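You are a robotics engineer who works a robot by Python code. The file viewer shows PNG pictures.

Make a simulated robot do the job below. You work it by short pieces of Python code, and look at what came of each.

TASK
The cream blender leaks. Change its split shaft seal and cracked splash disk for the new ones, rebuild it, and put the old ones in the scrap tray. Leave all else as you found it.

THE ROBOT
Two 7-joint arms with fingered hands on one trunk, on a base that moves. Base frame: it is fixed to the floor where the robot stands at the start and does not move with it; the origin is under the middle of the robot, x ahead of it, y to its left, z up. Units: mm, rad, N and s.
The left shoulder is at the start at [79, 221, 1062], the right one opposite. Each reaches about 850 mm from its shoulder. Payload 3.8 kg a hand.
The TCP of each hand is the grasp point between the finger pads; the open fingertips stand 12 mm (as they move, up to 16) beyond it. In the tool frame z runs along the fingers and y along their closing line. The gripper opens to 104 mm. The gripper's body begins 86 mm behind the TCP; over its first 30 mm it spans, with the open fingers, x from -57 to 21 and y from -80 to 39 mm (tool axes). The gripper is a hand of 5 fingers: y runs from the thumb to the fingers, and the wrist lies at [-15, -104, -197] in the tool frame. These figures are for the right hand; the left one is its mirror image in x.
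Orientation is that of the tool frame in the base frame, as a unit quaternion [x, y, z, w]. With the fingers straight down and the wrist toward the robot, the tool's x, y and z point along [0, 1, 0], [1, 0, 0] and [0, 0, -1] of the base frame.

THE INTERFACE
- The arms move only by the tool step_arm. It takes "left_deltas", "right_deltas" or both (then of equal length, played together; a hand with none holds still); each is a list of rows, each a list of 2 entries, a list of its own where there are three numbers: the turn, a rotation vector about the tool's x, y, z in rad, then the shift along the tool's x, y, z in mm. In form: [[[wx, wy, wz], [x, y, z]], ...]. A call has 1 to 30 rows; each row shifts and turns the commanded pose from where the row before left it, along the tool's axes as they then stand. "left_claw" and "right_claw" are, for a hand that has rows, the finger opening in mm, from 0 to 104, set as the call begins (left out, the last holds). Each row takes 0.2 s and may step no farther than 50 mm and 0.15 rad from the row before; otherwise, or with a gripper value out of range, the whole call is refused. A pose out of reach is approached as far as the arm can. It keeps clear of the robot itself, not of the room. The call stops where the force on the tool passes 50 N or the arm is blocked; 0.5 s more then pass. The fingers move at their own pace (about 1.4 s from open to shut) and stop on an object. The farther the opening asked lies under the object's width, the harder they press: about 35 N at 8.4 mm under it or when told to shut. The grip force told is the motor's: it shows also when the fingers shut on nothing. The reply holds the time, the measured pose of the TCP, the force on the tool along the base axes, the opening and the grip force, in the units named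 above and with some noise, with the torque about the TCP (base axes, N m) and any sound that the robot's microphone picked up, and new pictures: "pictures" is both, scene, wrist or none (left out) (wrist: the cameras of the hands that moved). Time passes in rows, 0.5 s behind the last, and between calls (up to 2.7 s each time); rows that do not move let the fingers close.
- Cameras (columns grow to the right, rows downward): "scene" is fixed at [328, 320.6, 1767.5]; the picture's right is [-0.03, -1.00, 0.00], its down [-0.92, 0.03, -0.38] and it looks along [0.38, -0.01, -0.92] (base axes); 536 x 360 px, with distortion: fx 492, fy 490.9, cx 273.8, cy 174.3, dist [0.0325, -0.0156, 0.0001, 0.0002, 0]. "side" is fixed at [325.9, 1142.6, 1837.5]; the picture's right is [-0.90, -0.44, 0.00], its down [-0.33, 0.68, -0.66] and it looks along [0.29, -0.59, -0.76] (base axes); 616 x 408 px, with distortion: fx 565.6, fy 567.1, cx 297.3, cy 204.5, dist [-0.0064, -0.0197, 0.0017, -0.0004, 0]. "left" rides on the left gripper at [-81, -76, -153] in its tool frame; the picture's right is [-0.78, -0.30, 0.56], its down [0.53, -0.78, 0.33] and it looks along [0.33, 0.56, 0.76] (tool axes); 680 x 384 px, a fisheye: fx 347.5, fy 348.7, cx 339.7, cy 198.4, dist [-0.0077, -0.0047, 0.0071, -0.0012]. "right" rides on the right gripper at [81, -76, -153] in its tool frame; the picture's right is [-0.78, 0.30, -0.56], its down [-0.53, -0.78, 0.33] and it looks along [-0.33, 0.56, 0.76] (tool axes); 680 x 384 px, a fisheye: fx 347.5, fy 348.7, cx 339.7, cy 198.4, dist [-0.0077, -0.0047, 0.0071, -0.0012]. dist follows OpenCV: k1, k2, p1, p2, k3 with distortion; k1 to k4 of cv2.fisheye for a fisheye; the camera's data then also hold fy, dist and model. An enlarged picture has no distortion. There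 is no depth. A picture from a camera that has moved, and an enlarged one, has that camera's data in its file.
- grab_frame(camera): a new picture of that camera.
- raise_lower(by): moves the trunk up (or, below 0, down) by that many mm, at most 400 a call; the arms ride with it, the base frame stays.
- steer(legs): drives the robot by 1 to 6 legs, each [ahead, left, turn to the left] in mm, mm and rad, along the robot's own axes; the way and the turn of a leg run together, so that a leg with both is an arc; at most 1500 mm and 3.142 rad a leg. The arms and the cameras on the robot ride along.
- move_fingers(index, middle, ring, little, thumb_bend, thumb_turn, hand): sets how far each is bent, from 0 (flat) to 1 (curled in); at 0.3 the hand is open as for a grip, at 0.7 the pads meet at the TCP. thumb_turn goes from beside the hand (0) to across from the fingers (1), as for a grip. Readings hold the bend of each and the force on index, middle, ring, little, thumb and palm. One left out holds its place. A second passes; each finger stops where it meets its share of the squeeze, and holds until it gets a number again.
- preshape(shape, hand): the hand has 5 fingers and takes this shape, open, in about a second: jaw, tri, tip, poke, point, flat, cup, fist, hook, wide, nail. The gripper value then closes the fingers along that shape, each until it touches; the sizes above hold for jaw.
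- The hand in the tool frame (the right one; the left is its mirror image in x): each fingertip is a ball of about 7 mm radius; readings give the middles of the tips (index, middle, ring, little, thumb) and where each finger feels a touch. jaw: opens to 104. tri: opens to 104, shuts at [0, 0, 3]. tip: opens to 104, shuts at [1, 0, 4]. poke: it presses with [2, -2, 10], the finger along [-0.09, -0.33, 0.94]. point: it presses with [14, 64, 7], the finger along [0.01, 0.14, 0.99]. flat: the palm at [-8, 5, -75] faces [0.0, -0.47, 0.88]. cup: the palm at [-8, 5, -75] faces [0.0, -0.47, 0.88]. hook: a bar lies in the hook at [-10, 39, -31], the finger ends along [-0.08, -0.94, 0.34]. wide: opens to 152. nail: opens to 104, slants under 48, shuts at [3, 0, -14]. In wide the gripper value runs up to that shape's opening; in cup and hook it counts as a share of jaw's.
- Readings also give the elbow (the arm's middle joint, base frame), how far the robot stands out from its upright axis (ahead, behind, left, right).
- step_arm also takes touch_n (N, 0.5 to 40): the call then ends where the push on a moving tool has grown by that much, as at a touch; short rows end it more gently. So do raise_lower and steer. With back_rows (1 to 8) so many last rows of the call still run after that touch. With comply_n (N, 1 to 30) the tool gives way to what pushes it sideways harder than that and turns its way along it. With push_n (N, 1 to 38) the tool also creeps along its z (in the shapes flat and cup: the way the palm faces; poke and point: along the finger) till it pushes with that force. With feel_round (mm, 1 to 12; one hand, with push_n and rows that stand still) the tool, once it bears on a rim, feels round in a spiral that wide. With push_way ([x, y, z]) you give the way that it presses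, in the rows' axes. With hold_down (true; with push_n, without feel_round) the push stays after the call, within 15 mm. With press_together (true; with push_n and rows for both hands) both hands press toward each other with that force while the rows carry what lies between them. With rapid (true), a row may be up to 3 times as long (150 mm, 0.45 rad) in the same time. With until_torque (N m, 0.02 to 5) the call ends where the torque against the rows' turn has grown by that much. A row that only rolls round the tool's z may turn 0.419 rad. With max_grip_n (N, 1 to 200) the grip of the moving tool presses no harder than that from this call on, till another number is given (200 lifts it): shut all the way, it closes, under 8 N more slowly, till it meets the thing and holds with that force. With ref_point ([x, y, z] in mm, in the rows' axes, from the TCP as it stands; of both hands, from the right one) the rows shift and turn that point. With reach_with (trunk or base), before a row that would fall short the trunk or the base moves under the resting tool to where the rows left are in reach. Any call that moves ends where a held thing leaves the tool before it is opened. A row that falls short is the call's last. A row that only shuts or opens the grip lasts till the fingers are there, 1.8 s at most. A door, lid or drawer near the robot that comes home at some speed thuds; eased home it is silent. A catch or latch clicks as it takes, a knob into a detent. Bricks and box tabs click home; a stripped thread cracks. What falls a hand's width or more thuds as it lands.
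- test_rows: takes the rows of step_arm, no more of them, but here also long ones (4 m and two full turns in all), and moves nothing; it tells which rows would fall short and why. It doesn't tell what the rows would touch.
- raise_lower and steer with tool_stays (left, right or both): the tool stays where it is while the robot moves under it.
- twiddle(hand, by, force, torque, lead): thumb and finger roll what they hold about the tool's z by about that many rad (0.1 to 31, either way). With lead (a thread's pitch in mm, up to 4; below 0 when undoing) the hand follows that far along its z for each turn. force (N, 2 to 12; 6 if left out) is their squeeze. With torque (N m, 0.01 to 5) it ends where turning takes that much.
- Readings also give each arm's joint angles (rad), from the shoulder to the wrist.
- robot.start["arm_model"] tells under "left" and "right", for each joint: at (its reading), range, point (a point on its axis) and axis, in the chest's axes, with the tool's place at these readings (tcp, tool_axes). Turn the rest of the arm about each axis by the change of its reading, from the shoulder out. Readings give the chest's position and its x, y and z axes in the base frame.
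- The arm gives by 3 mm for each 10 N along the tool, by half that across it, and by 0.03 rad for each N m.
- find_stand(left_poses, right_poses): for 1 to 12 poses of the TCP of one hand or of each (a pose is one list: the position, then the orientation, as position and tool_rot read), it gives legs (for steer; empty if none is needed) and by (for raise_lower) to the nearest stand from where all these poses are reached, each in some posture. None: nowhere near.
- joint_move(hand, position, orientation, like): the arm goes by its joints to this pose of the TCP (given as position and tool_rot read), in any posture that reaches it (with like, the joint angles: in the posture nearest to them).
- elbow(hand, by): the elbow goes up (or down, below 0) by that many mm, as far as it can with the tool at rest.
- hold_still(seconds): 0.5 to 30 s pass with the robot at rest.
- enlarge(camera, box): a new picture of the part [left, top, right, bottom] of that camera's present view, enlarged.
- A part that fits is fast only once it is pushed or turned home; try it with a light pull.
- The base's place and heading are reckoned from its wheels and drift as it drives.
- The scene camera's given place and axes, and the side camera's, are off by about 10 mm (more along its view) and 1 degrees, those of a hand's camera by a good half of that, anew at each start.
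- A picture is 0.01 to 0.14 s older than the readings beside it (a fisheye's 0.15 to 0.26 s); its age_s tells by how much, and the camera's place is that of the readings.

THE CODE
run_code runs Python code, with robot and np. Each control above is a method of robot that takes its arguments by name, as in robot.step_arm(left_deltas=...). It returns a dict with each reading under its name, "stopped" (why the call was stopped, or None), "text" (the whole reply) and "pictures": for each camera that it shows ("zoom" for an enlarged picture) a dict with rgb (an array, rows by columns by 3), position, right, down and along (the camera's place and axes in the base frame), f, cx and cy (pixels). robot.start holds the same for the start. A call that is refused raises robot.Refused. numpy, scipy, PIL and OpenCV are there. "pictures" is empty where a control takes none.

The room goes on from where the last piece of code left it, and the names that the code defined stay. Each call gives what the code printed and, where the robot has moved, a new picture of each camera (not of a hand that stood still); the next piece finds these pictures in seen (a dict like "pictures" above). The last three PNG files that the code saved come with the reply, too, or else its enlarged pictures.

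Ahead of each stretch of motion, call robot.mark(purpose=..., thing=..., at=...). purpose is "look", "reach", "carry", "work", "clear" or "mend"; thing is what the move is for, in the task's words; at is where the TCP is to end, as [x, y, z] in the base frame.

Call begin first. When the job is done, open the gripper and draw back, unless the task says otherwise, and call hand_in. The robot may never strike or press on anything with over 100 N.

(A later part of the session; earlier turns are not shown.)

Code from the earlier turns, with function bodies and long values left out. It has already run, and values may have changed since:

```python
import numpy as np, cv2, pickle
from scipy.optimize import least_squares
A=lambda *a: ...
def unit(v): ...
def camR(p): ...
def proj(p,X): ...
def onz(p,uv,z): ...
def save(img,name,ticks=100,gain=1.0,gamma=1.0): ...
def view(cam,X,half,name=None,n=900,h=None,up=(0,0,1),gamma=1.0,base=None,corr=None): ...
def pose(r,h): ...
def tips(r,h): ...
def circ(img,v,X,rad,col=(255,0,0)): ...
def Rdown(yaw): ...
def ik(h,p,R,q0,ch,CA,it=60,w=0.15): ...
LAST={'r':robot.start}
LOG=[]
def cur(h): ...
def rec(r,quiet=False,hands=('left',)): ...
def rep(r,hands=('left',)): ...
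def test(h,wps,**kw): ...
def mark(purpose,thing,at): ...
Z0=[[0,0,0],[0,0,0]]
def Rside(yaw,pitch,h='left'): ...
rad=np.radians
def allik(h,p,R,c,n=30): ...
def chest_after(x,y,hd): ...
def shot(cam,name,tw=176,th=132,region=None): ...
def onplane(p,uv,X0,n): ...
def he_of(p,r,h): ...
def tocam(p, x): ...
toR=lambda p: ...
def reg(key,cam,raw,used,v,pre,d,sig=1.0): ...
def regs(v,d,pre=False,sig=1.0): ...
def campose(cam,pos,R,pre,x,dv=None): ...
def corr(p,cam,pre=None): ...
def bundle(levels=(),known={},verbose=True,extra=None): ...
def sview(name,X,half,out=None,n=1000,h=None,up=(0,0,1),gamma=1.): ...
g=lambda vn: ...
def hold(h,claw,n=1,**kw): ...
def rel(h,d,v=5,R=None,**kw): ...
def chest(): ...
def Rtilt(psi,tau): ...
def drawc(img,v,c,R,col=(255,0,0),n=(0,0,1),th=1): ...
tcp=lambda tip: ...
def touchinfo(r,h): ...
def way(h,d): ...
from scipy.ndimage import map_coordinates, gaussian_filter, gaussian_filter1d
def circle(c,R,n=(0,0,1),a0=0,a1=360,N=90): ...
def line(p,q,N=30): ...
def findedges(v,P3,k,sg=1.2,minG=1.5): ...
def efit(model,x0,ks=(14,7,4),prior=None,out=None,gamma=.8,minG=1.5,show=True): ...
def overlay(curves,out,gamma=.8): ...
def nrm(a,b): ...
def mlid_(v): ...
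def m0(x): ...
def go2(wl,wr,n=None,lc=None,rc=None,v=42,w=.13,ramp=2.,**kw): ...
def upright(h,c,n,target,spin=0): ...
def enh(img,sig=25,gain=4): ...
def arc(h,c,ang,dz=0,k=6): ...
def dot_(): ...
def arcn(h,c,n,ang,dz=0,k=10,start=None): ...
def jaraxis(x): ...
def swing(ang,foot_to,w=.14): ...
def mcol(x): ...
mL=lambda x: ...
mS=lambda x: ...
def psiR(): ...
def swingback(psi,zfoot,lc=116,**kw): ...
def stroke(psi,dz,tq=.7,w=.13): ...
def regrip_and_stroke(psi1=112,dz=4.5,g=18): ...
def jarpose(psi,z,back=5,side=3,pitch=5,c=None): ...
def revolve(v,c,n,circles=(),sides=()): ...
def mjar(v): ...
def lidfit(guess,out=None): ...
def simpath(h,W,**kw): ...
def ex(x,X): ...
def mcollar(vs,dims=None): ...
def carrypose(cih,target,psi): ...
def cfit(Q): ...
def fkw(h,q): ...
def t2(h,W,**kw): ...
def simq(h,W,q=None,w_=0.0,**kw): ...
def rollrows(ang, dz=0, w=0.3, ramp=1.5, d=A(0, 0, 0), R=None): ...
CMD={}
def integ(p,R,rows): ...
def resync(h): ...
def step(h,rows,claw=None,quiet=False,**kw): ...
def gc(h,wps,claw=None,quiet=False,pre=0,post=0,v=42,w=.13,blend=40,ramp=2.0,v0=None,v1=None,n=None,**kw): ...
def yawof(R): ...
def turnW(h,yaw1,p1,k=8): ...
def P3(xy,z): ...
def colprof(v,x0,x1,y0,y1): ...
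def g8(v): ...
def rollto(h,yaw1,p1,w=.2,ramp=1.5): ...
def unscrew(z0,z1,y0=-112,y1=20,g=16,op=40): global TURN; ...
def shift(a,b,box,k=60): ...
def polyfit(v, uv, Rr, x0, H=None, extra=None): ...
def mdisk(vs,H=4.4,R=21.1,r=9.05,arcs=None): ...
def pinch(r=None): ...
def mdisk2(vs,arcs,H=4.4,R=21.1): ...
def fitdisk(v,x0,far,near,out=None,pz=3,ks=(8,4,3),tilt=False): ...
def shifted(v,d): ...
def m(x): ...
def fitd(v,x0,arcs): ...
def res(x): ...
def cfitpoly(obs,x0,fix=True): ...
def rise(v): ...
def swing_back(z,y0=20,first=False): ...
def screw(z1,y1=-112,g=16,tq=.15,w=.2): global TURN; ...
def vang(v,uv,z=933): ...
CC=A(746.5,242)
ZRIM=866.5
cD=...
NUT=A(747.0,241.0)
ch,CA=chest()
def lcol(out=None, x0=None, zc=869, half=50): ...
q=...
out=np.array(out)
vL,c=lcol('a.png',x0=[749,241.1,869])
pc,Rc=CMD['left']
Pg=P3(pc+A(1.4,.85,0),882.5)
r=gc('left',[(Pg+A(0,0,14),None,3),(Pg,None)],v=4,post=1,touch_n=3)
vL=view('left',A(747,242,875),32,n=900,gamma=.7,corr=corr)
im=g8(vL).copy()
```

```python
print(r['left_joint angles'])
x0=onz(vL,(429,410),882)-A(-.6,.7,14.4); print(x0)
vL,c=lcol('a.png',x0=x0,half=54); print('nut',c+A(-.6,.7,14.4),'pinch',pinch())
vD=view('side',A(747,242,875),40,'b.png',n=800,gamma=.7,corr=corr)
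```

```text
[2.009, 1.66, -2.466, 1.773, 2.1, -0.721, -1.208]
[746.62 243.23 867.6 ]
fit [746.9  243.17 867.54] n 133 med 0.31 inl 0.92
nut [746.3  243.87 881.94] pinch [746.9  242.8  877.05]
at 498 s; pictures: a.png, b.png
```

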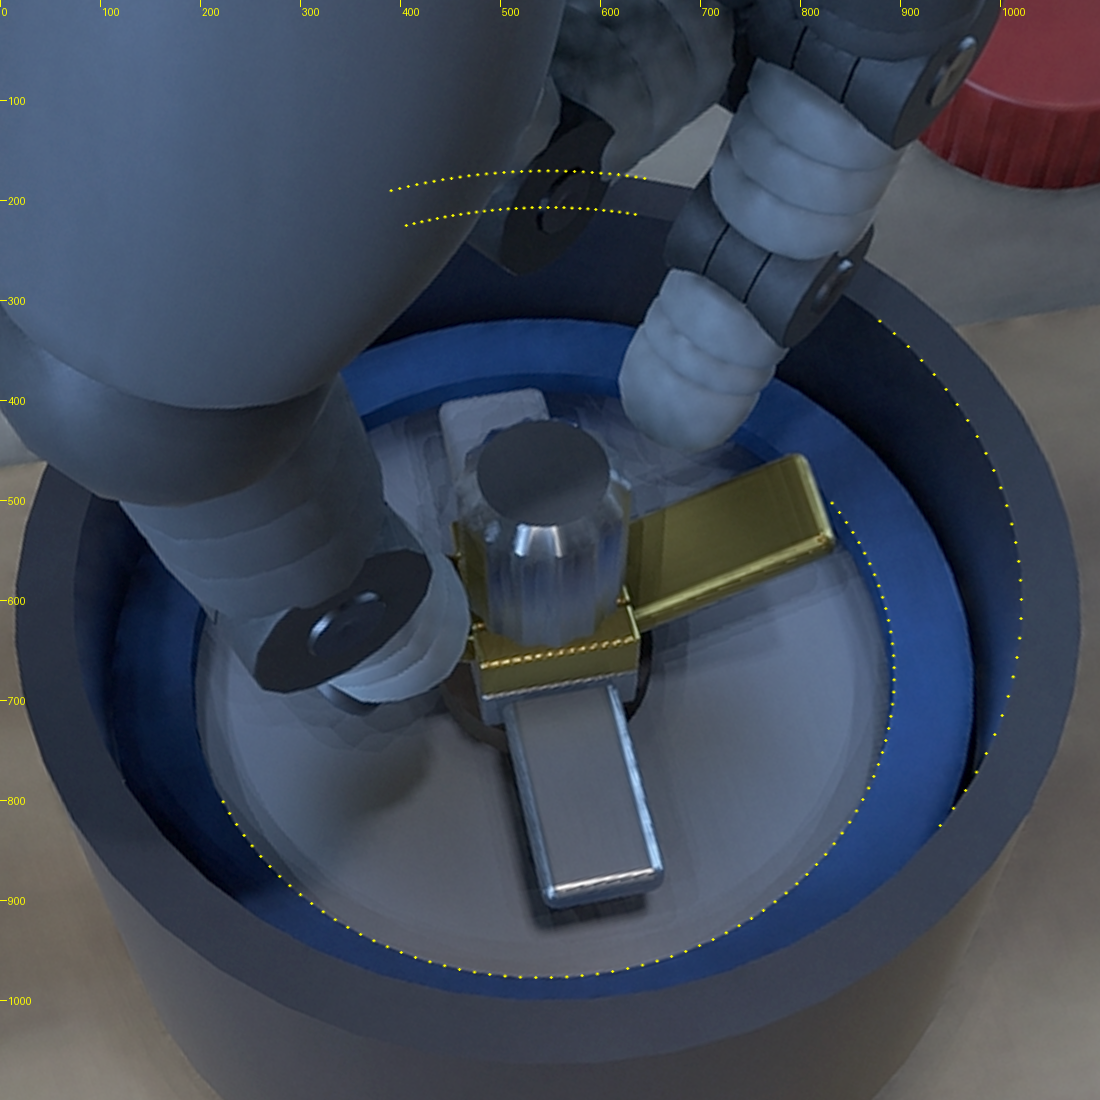

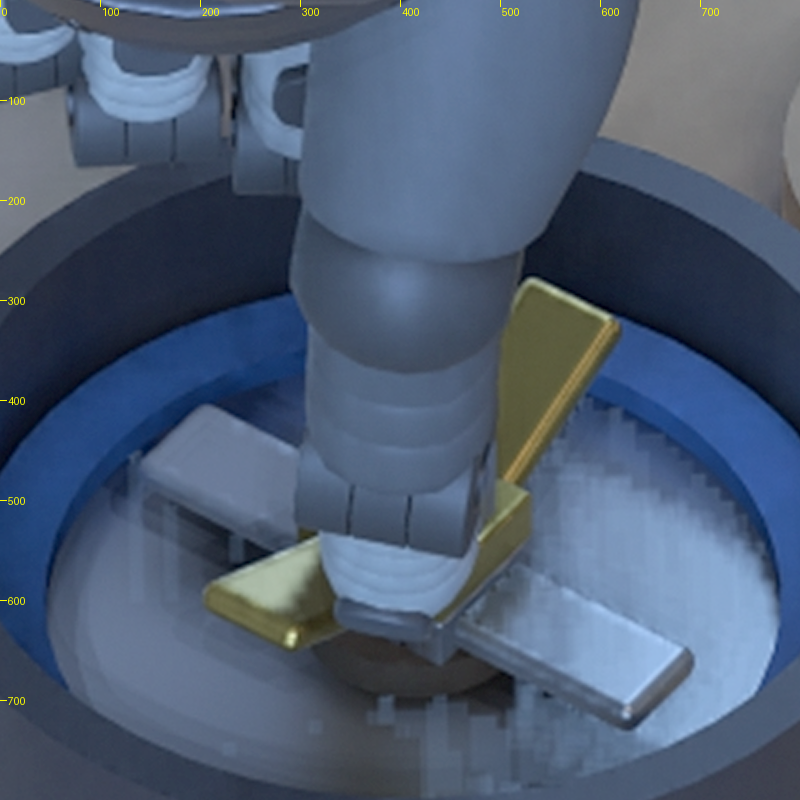

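```python
pc,Rc=CMD['left']; Pg=pc+A(-.4,.7,-2.2)
r=gc('left',[(Pg,None)],n=2,claw=19)
r=step('left',[Z0],claw=0,max_grip_n=14); touchinfo(r,'left'); print(r['left_fingertips'])
mark('work','blade nut',Pg)
rows=[Z0,Z0]+rollto('left',-20,CMD['left'][0],w=.08)+[Z0,Z0]
r=step('left',rows,push_n=6,until_torque=.25); print(r['left_fingertips'],r['left_mean force'])
vL=view('left',A(747,242,872),54,'a.png',n=1000,gamma=.7,corr=corr)
vD=view('side',A(747,242,872),58,'b.png',n=900,gamma=.7,corr=corr)
```

```text
L t499 p [745.6 242.5 879.3] yaw -67.6 z [0.0, 0.008, -1.0] F [0.8, 0.6, -0.1] T [0.04, 0.06, 0.01] w 19.5 g 14.2 ff [14.4, 0.0, 0.0, 0.1, 14.5, 0.1]
L t500 p [745.5 242.3 879.6] yaw -67.6 z [0.0, 0.008, -1.0] F [0.5, -0.2, 0.8] T [-0.02, -0.01, -0.01] w 19.3 g 14.4 ff [10.5, 0.0, 0.0, 0.0, 10.2, 0.1]
   finger 0 tip [749.3  229.94 876.1 ] contact [748.41 233.68 877.13] dir [-0.22  0.94  0.26]
   finger 4 tip [740.91 253.72 879.29] contact [742.45 248.41 878.55] dir [ 0.28 -0.95 -0.13]
[[-1.2, 12.9, 3.4], [9.2, -3.2, -58.5], [25.4, -4.8, -64.5], [37.3, -5.6, -70.3], [0.1, -12.3, 0.4]]
L t503 p [746.5 241.9 878.3] yaw -20.2 z [0.008, 0.003, -1.0] F [-0.8, 1.8, 5.0] T [-0.02, -0.01, -0.04] w 17.7 g 14.3 ff [10.7, 0.0, 0.0, 0.1, 11.9, 0.0]
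[[-2.4, 12.3, 3.4], [9.0, -1.9, -59.6], [24.6, -3.4, -66.5], [37.2, -4.9, -69.7], [-0.9, -13.1, 1.4]] [-1.72, 0.37, 6.51]
at 503 s; pictures: scene, left, side, a.png, b.png
```

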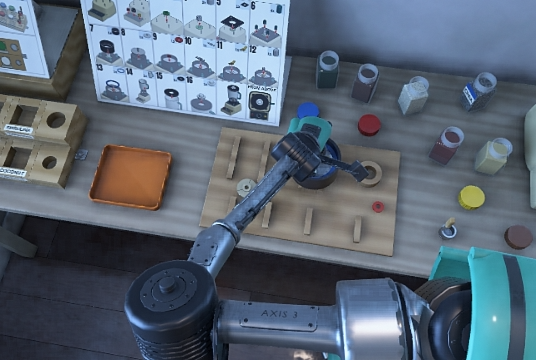

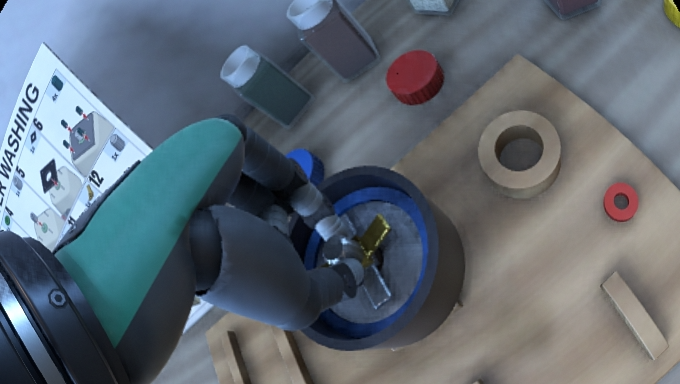

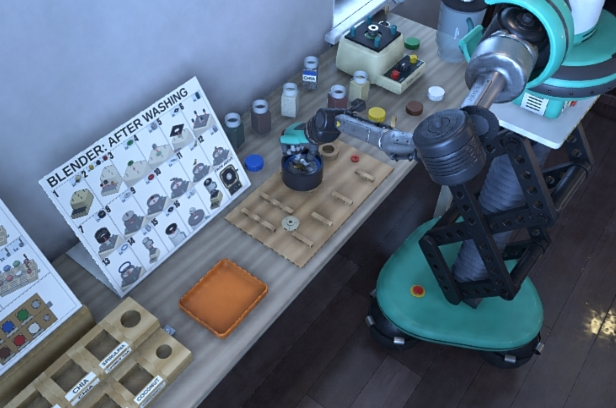

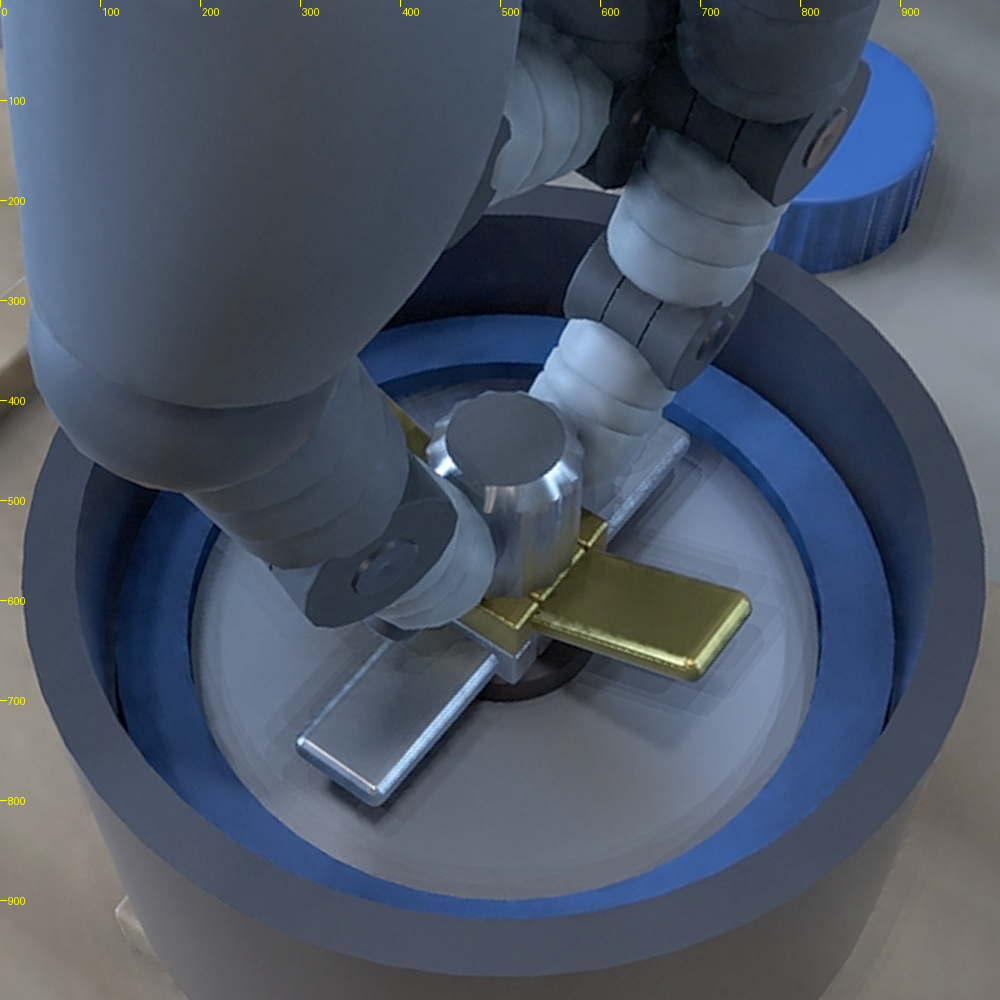

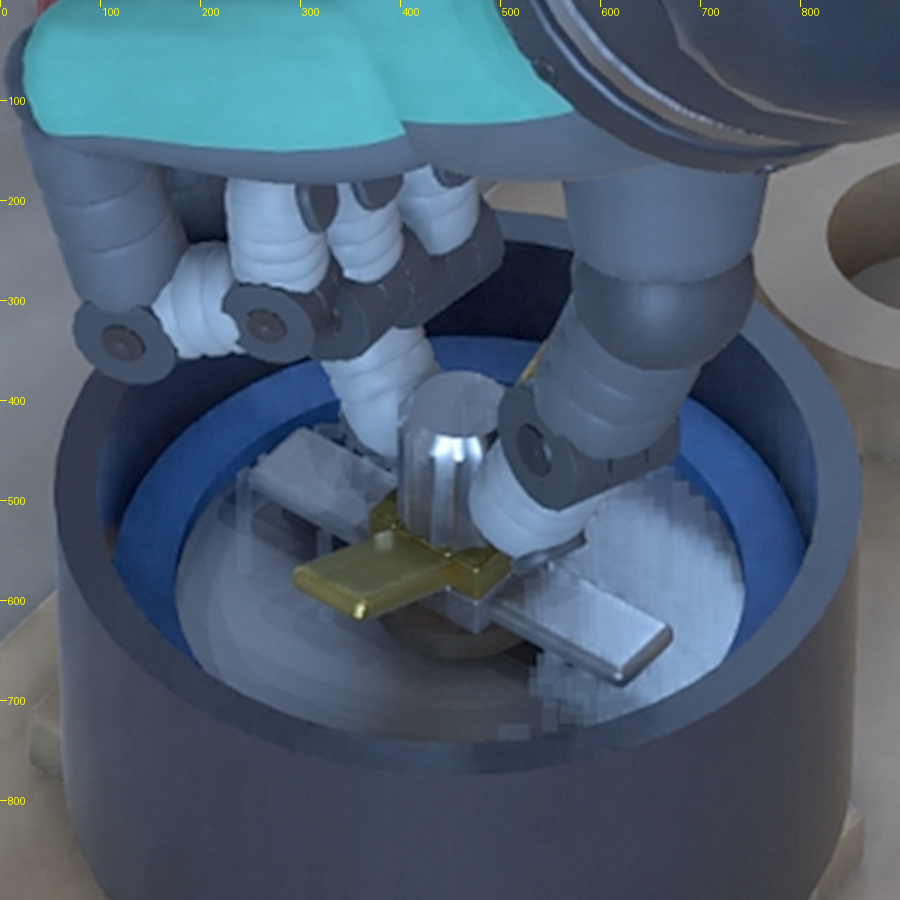

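```python
vD0=vD
r=step('left',rollto('left',46,CMD['left'][0],w=.13)+[Z0],push_n=3,until_torque=.25); print(r['left_fingertips'],r['left_joint angles'])
NT=114
vL=view('left',A(747,242,872),54,'a.png',n=1000,gamma=.7,corr=corr)
vD=view('side',A(747,242,872),58,'b.png',n=900,gamma=.7,corr=corr)
print(shift(g8(vD0),g8(vD),(60,560,300,800)),shift(g8(vD0),g8(vD),(640,600,860,800)))
```

```text
L t506 p [746.1 241.6 878.2] yaw 46.2 z [0.003, 0.007, -1.0] F [0.6, 0.2, 3.6] T [0.02, -0.02, 0.0] w 17.2 g 14.1 ff [11.6, 0.0, 0.0, 0.0, 11.6, 0.0]
[[-2.4, 12.3, 3.4], [9.0, -1.9, -59.6], [24.6, -3.4, -66.5], [37.2, -4.9, -69.7], [0.4, -11.6, 1.9]] [1.927, 1.389, -2.531, 2.162, 0.581, -1.309, 2.164]
(np.float64(-4.801376357674599), np.float64(0.011918950825929642), np.float32(0.96202934)) (np.float64(-8.196273013949394), np.float64(2.840299353003502), np.float32(0.95237076))
at 506 s; pictures: scene, left, side, a.png, b.png
```

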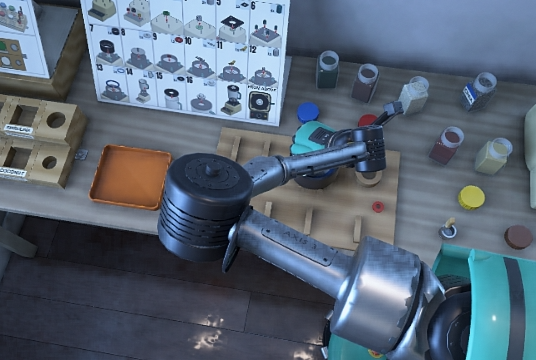

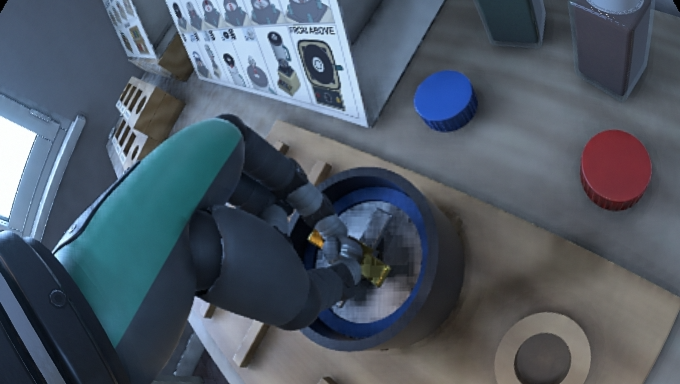

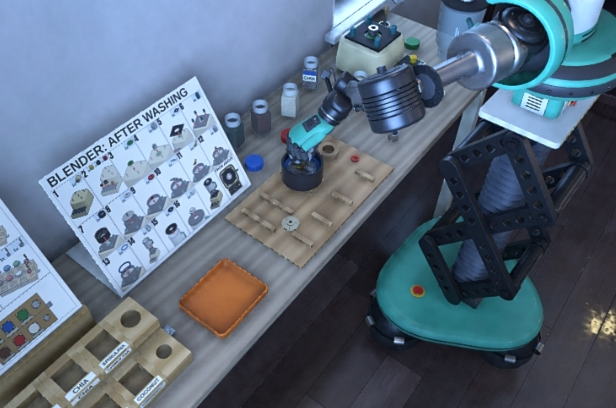

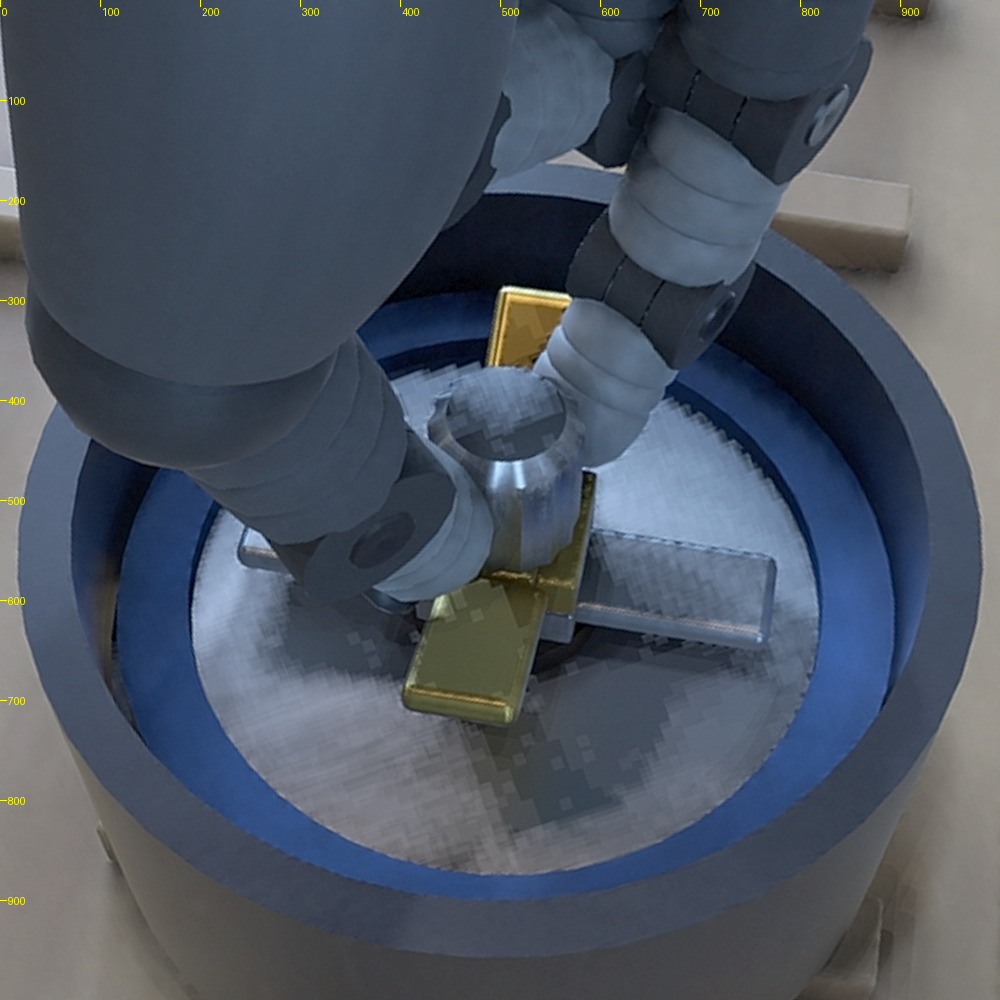

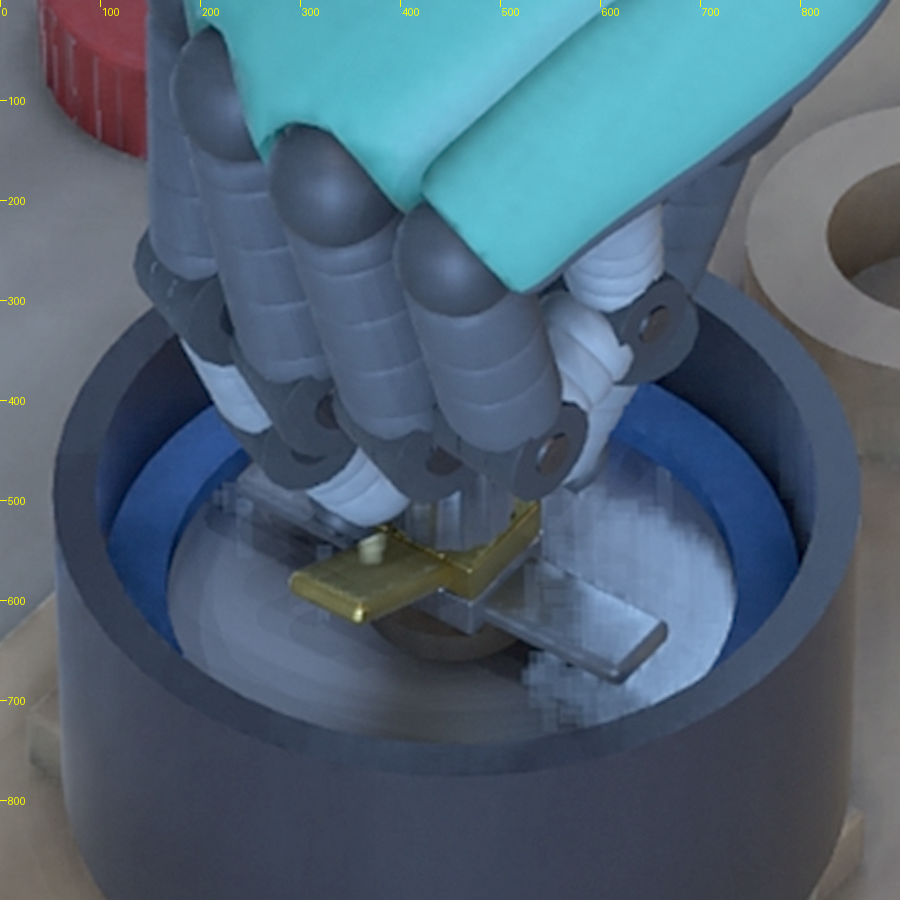

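```python
def bluefit(v,z0=851,show=False):
    # inner edge of the blue gasket, near side, by colour
    im=gaussian_filter(v['rgb'].astype(float),(1.2,1.2,0)); bl=(im[...,2]-im[...,0])/(im[...,2]+im[...,0]+12)
    c=A(746.5,243,z0); az=np.arctan2(243-v['position'][1],746-v['position'][0])
    for it in range(3):
        pts=[]
        for a in az+np.radians(np.linspace(-250,-55,70)):
            rr=np.linspace(28,44,161); q=proj(v,c+np.outer(rr,[np.cos(a),np.sin(a),0]))
            if q.min()<2 or q.max()>v['w']-3: continue
            pr=gaussian_filter1d(map_coordinates(bl,[q[:,1],q[:,0]],order=1),3,order=1); i=pr.argmax()
            if pr[i]>.012 and 0<i<160: pts.append(q[i])
        pts=A(pts)
        s=least_squares(lambda x:np.r_[np.linalg.norm(onz(v,pts,x[2])[:,:2]-x[:2],axis=1)-37.1,(x[2]-z0)/40],c,loss='cauchy',f_scale=.15); c=s.x
    if show: print('gasket',c,len(pts),np.median(np.abs(s.fun)).round(2))
    return c
NP=CMD['left'][0].copy(); print(NP)
mark('work','blade nut',P3(NP,880))
ZN=880.2
r=step('left',[Z0]+rollto('left',-68,P3((745.8,242.4),ZN),w=.2),claw=24); print(r['left_joint angles'])
vL=view('left',A(746.5,243,868),46,n=1100,gamma=.7,corr=corr); g=bluefit(vL,show=True); print('pinch',pinch())
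im=g8(vL).copy(); drawc(im,vL,g,37.1); drawc(im,vL,g+A(-.25,0,31.4),6.2); save(im,'a.png')
```

```text
[746.1  241.61 877.12]
L t510 p [747.  243.5 879.7] yaw -68.1 z [0.003, 0.007, -1.0] F [-0.3, 0.1, 0.3] T [0.0, -0.01, 0.0] w 21.8 g 0.0 ff [0.0, 0.0, 0.1, 0.0, 0.0, 0.0]
[1.356, 1.627, -1.862, 1.766, 2.197, -0.679, -1.276]
gasket [748.48 240.82 849.46] 63 0.11
pinch [747.01 244.06 876.25]
at 510 s; pictures: scene, left, side, a.png
```

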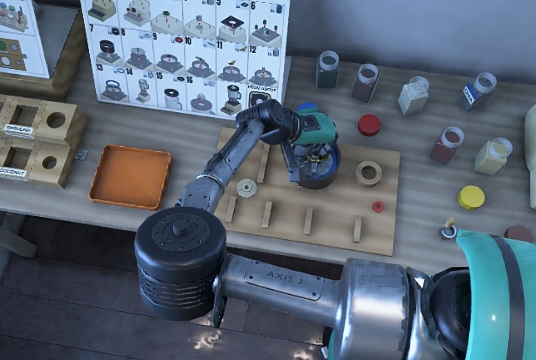

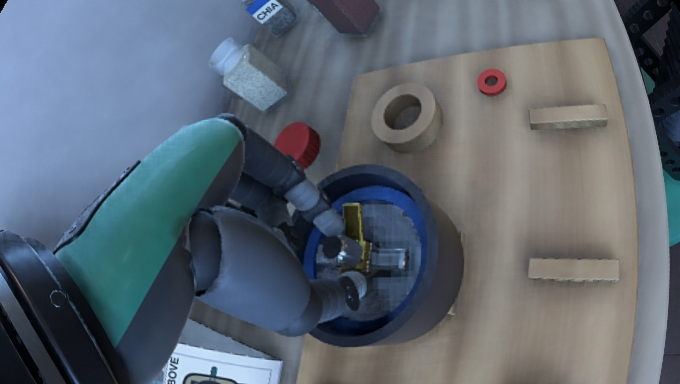

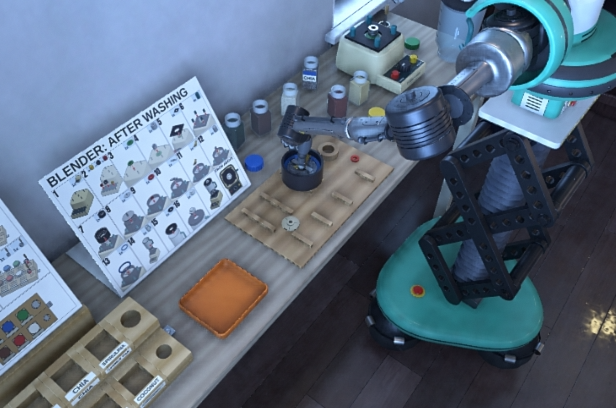

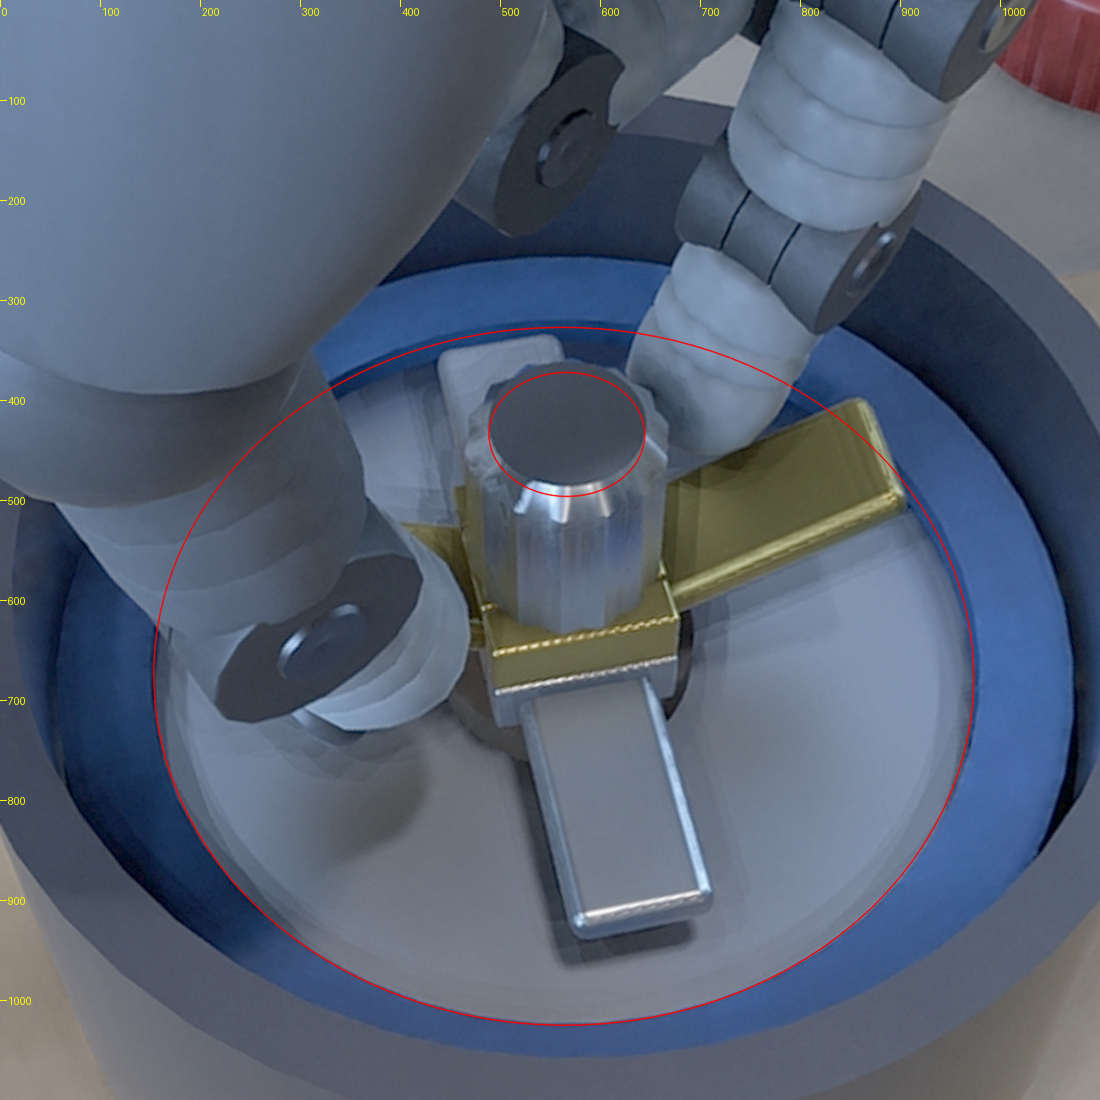

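```python
def nutrise(v,g):
    c=g+A(0,0,31.4); q=proj(v,c); im=gaussian_filter(g8(v).astype(float),(1,1,0)); x=int(round(q[0])); y=int(round(q[1]))
    col=im[:,x-25:x+26].mean(1); gold=(col[:,0]+col[:,1])/2-col[:,2]
    d=gaussian_filter1d(gold,2,order=1); y1=y+150+np.argmin(d[y+150:y+330])      # gold to silver
    Q=circle(c,6.2,N=60); best=[]
    G=np.stack(np.gradient(im.mean(2)),-1)
    for dz in np.arange(-2,9,.1):
        qq=proj(v,Q+A(0,0,dz)); nn=unit(qq-qq.mean(0)); m_=nn[:,1]>.5
        best.append(max(np.mean(np.abs(map_coordinates(G[...,1],[qq[m_,1],qq[m_,0]+o],order=1)*nn[m_,0]+map_coordinates(G[...,0],[qq[m_,1],qq[m_,0]+o],order=1)*nn[m_,1])) for o in(-6,-3,0,3,6)))
    dz=np.arange(-2,9,.1)[np.argmax(best)]; y0=proj(v,c+A(0,0,dz))[1]; s=q[1]-proj(v,c+A(0,0,1))[1]
    return round(dz,1),round((y1-y0)/s,1)
print(nutrise(vL,g))
PS=A(745.8,242.4)+(g[:2]+A(-.25,0)-pinch()[:2])*.9; PE=A(746.2,241.6); print(PS)
r=gc('left',[(P3(PS,ZN),None)],n=2)
def nstroke(z,y1=48,push=2.5,g=10):
    global NT
    y0=yawof(CMD['left'][1])
    r=step('left',[Z0]+rollto('left',y1,P3(PE,CMD['left'][0][2]),w=.15)+[Z0],claw=0,max_grip_n=g,push_n=push); NT+=y1-y0; return r
def nback(z,y0=-68,op=26):
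    global PS,vL
    r=step('left',[Z0]+rollto('left',y0,P3(PS,z),w=.2),claw=op)
    vL=view('left',A(746.5,243,868),46,n=1100,gamma=.7,corr=corr); g=bluefit(vL); e=g[:2]+A(-.25,0)-pinch()[:2]; h=nutrise(vL,g)
    print('  turned',round(NT),'gasket',g,'err',e,'tips over gasket %.1f'%(pinch()[2]-g[2]),'rise',h)
    im=g8(vL).copy(); drawc(im,vL,g,37.1); drawc(im,vL,g+A(0,0,31.4+h[0]),6.2); save(im[200:1000,150:1000],'a.png'); return e,h
r=nstroke(ZN); e,h=nback(ZN+.3)
```

```text
(np.float64(1.0), np.float64(33.4))
[746.9  239.49]
L t511 p [746.9 239.1 881.2] yaw -68.0 z [0.003, 0.007, -1.0] F [-0.5, 1.1, -0.3] T [-0.03, 0.0, -0.02] w 21.8 g 0.0 ff [0.0, 0.0, 0.0, 0.0, 0.0, 0.0]
L t515 p [746.4 241.9 878.7] yaw 47.7 z [0.005, 0.002, -1.0] F [-1.2, -0.4, 2.7] T [0.01, -0.05, -0.01] w 8.2 g 9.7 ff [10.8, 0.0, 0.0, 0.1, 10.5, 0.0]
L t519 p [748.8 239.8 879.8] yaw -67.7 z [0.005, 0.007, -1.0] F [0.3, -0.5, -0.1] T [-0.01, 0.01, -0.01] w 26.3 g 0.1 ff [0.0, 0.0, 0.0, 0.0, 0.1, 0.0]
  turned 230 gasket [747.73 239.51 848.89] err [-1.14 -0.67] tips over gasket 27.3 rise (np.float64(1.5), np.float64(33.6))
at 519 s; pictures: scene, left, side, a.png
```

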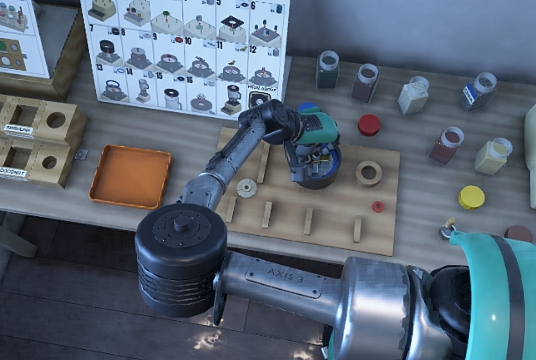

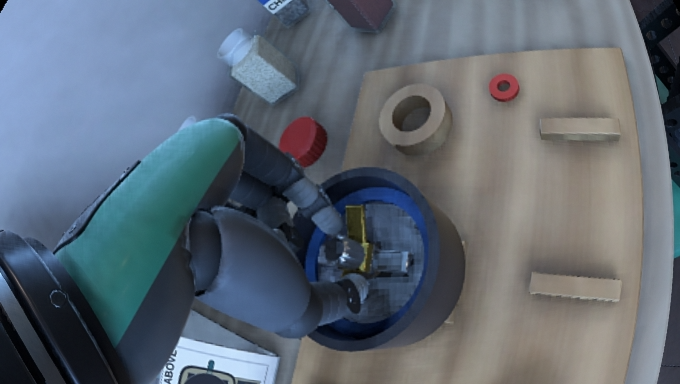

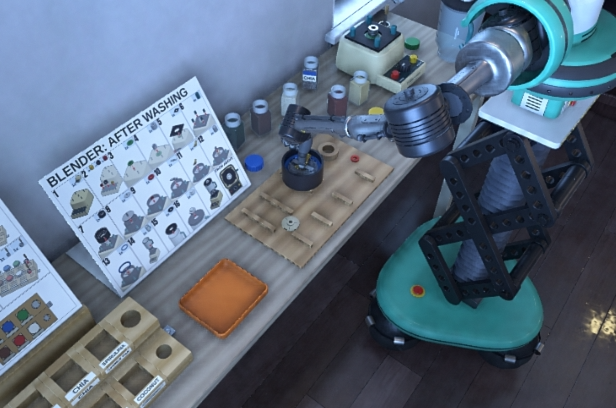

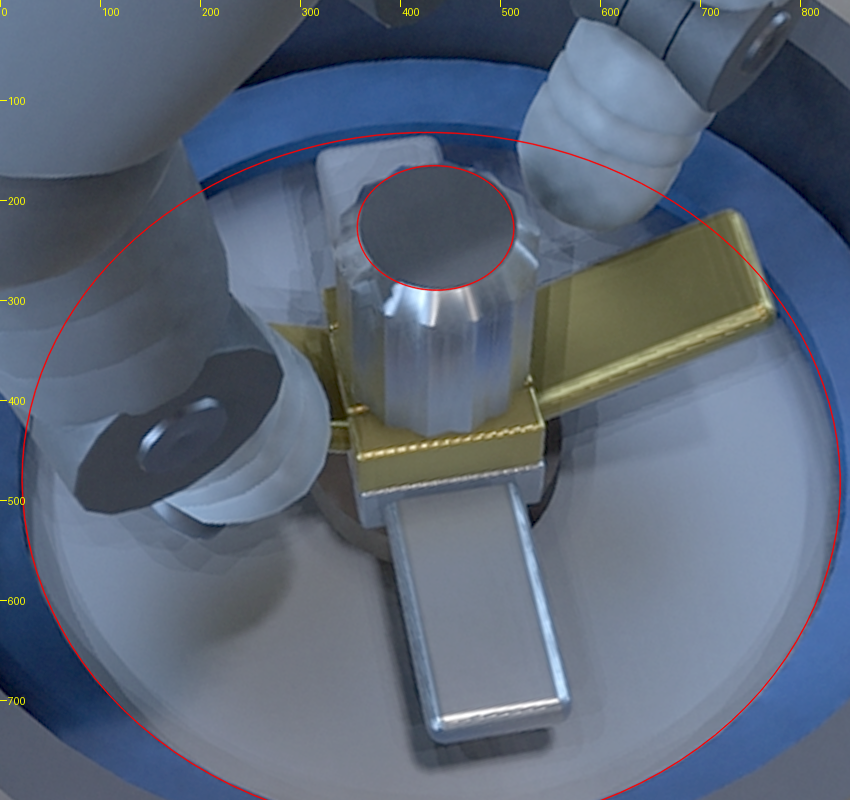

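```python
for k in range(5):
    PS=PS+.4*e; ZN+=.25
    r=nstroke(ZN)
    if r['stopped']: break
    e,h=nback(ZN)
    if np.linalg.norm(e)>2.6 or r['stopped']: break
```

```text
L t524 p [748.  241.7 878.3] yaw 48.1 z [0.004, 0.005, -1.0] F [-0.8, -0.7, 2.8] T [-0.01, -0.04, 0.0] w 10.0 g 10.1 ff [9.1, 0.0, 0.1, 0.0, 9.3, 0.0]
L t528 p [744.3 237.8 880.1] yaw -67.6 z [0.005, 0.003, -1.0] F [-0.3, -0.1, -0.8] T [0.02, 0.05, -0.02] w 26.6 g 0.1 ff [0.0, 0.0, 0.0, 0.1, 0.0, 0.0]
  turned 346 gasket [749.18 243.79 850.13] err [4.59 5.64] tips over gasket 26.5 rise (np.float64(1.5), np.float64(34.1))
at 528 s; pictures: scene, side, a.png
```

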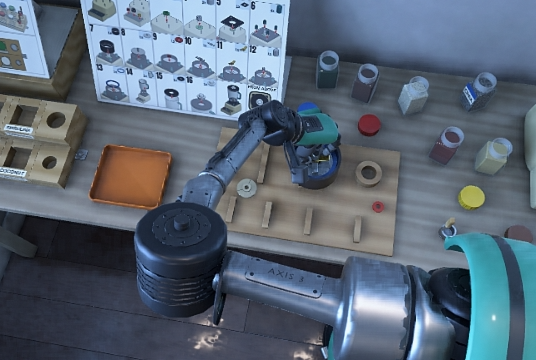

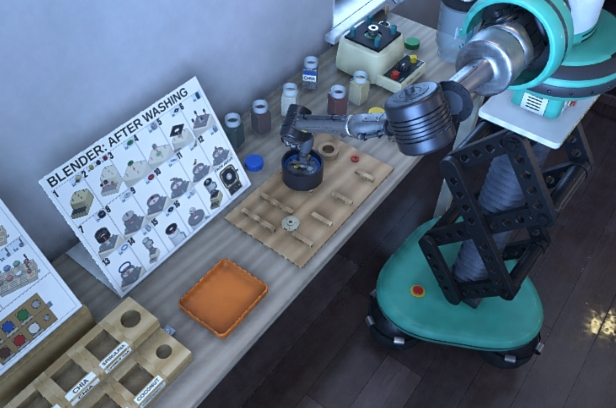

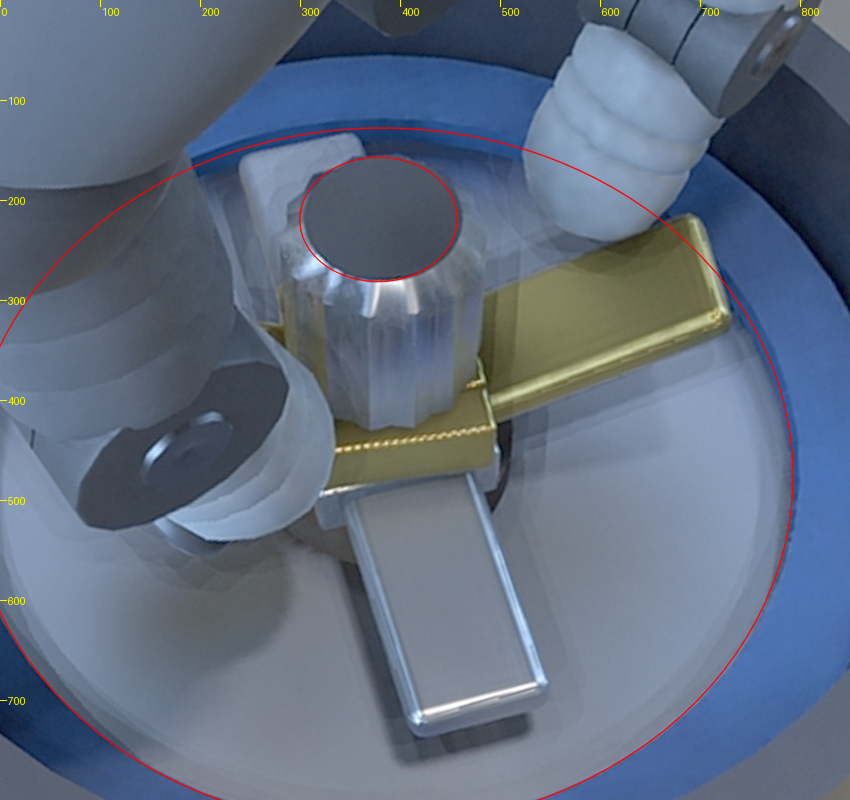

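```python
def colS(out=None):
    v=view('scene',P3(CC,865),62,n=1000,up=(1,0,0),gamma=.7,corr=corr); return v
def colD(out=None,x0=(745.58,242.16)):
    v=view('side',A(747,242,865),62,n=1000,gamma=.7,corr=corr)
    c=efit(lambda x:[(v,circle(P3(x,ZRIM),52.27,a0=a,a1=b,N=30)) for a,b in((-10,30),(-170,-130))]+[(v,circle(P3(x,ZRIM),46.55,a0=20,a1=210,N=70))],x0,ks=(22,10,4),out=out); return v,c
v,c=colD('a.png'); print(c-cD[:2])
for l in LOG[-6:]: print(l['time_s'],l['left_position'],l['chest position'],l['left_joint angles'])
vS=view('scene',A(747,242,872),50,'b.png',n=900,up=(1,0,0),gamma=.7,corr=corr)
```

```text
fit [745.51 241.87] n 128 med 0.43 inl 0.95
[-0.07 -0.28]
509.5 [747.0, 243.5, 879.7] [281.1, -58.0, 1261.2] [1.356, 1.627, -1.862, 1.766, 2.197, -0.679, -1.276]
510.6 [746.9, 239.1, 881.2] [281.1, -58.0, 1261.2] [1.354, 1.623, -1.859, 1.772, 2.187, -0.674, -1.262]
515.3 [746.4, 241.9, 878.7] [281.0, -58.4, 1261.2] [1.307, 1.45, -1.866, 2.157, 0.55, -1.377, 2.094]
519.1 [748.8, 239.8, 879.8] [281.3, -58.1, 1261.2] [1.094, 1.623, -1.611, 1.775, 2.206, -0.654, -1.271]
524.5 [748.0, 241.7, 878.3] [281.1, -58.4, 1261.2] [1.077, 1.452, -1.625, 2.155, 0.538, -1.398, 2.079]
528.5 [744.3, 237.8, 880.1] [281.0, -58.1, 1261.2] [0.864, 1.63, -1.393, 1.785, 2.229, -0.644, -1.285]
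at 528 s; pictures: a.png, b.png
```

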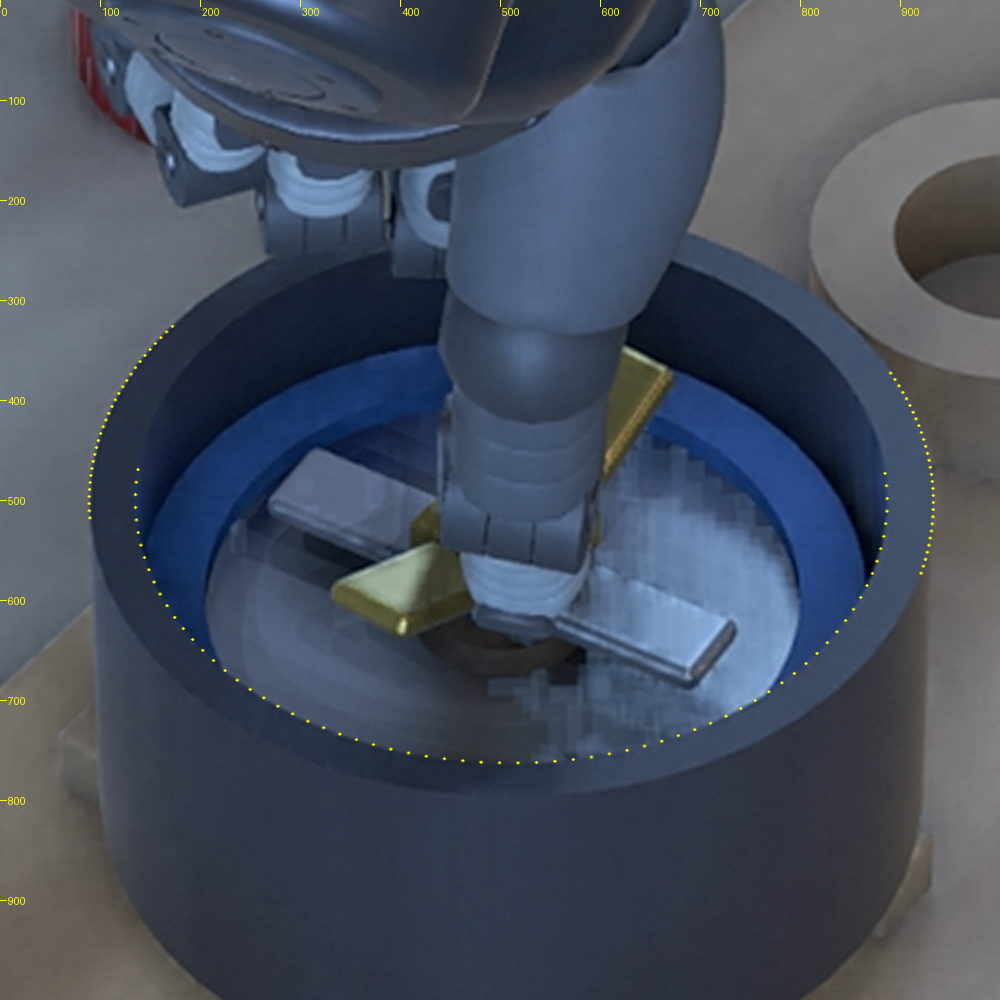

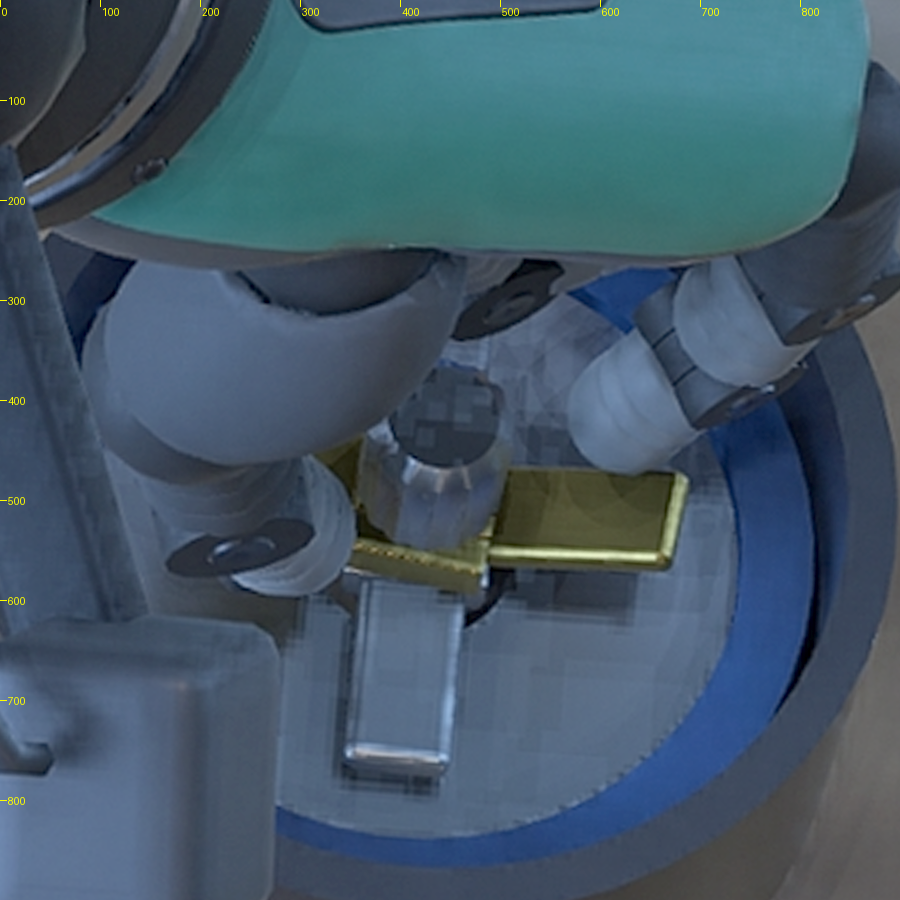

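```python
f=robot.grab_frame(camera='left'); print(f.keys()); b=f['pictures']['left']; print({k:v for k,v in b.items() if k!='rgb'})
s0=robot.start; b0=s0['pictures']['left']; p0,R0=pose(s0,'left')
HC=(R0.T@(A(b0['position'])-p0),R0.T@camR(b0).T); print(HC)
def toolfromcam(b):
    R=camR(b).T@HC[1].T; return A(b['position'])-R@HC[0],R
print(toolfromcam(b)[0],cur('left')[0]); dot_()
```

```text
dict_keys(['stopped', 'text', 'taken', 'pictures'])
{'position': array([ 640.2,  280.2, 1033.4]), 'right': array([-0.83, -0.02, -0.56]), 'down': array([ 0.2 ,  0.92, -0.33]), 'along': array([ 0.52, -0.38, -0.76]), 'f': 347.5, 'cx': 339.7, 'cy': 198.4, 'fy': 348.7, 'dist': array([-0.01, -0.  ,  0.01, -0.  ]), 'model': 'fisheye', 'age_s': 0.187}
(array([ -81.09,  -75.21, -153.1 ]), array([[-0.78,  0.54,  0.33],
       [-0.3 , -0.78,  0.56],
       [ 0.56,  0.33,  0.76]]))
[744.71 242.12 880.75] [744.3 237.8 880.1]
at 528 s; pictures: z.png
```

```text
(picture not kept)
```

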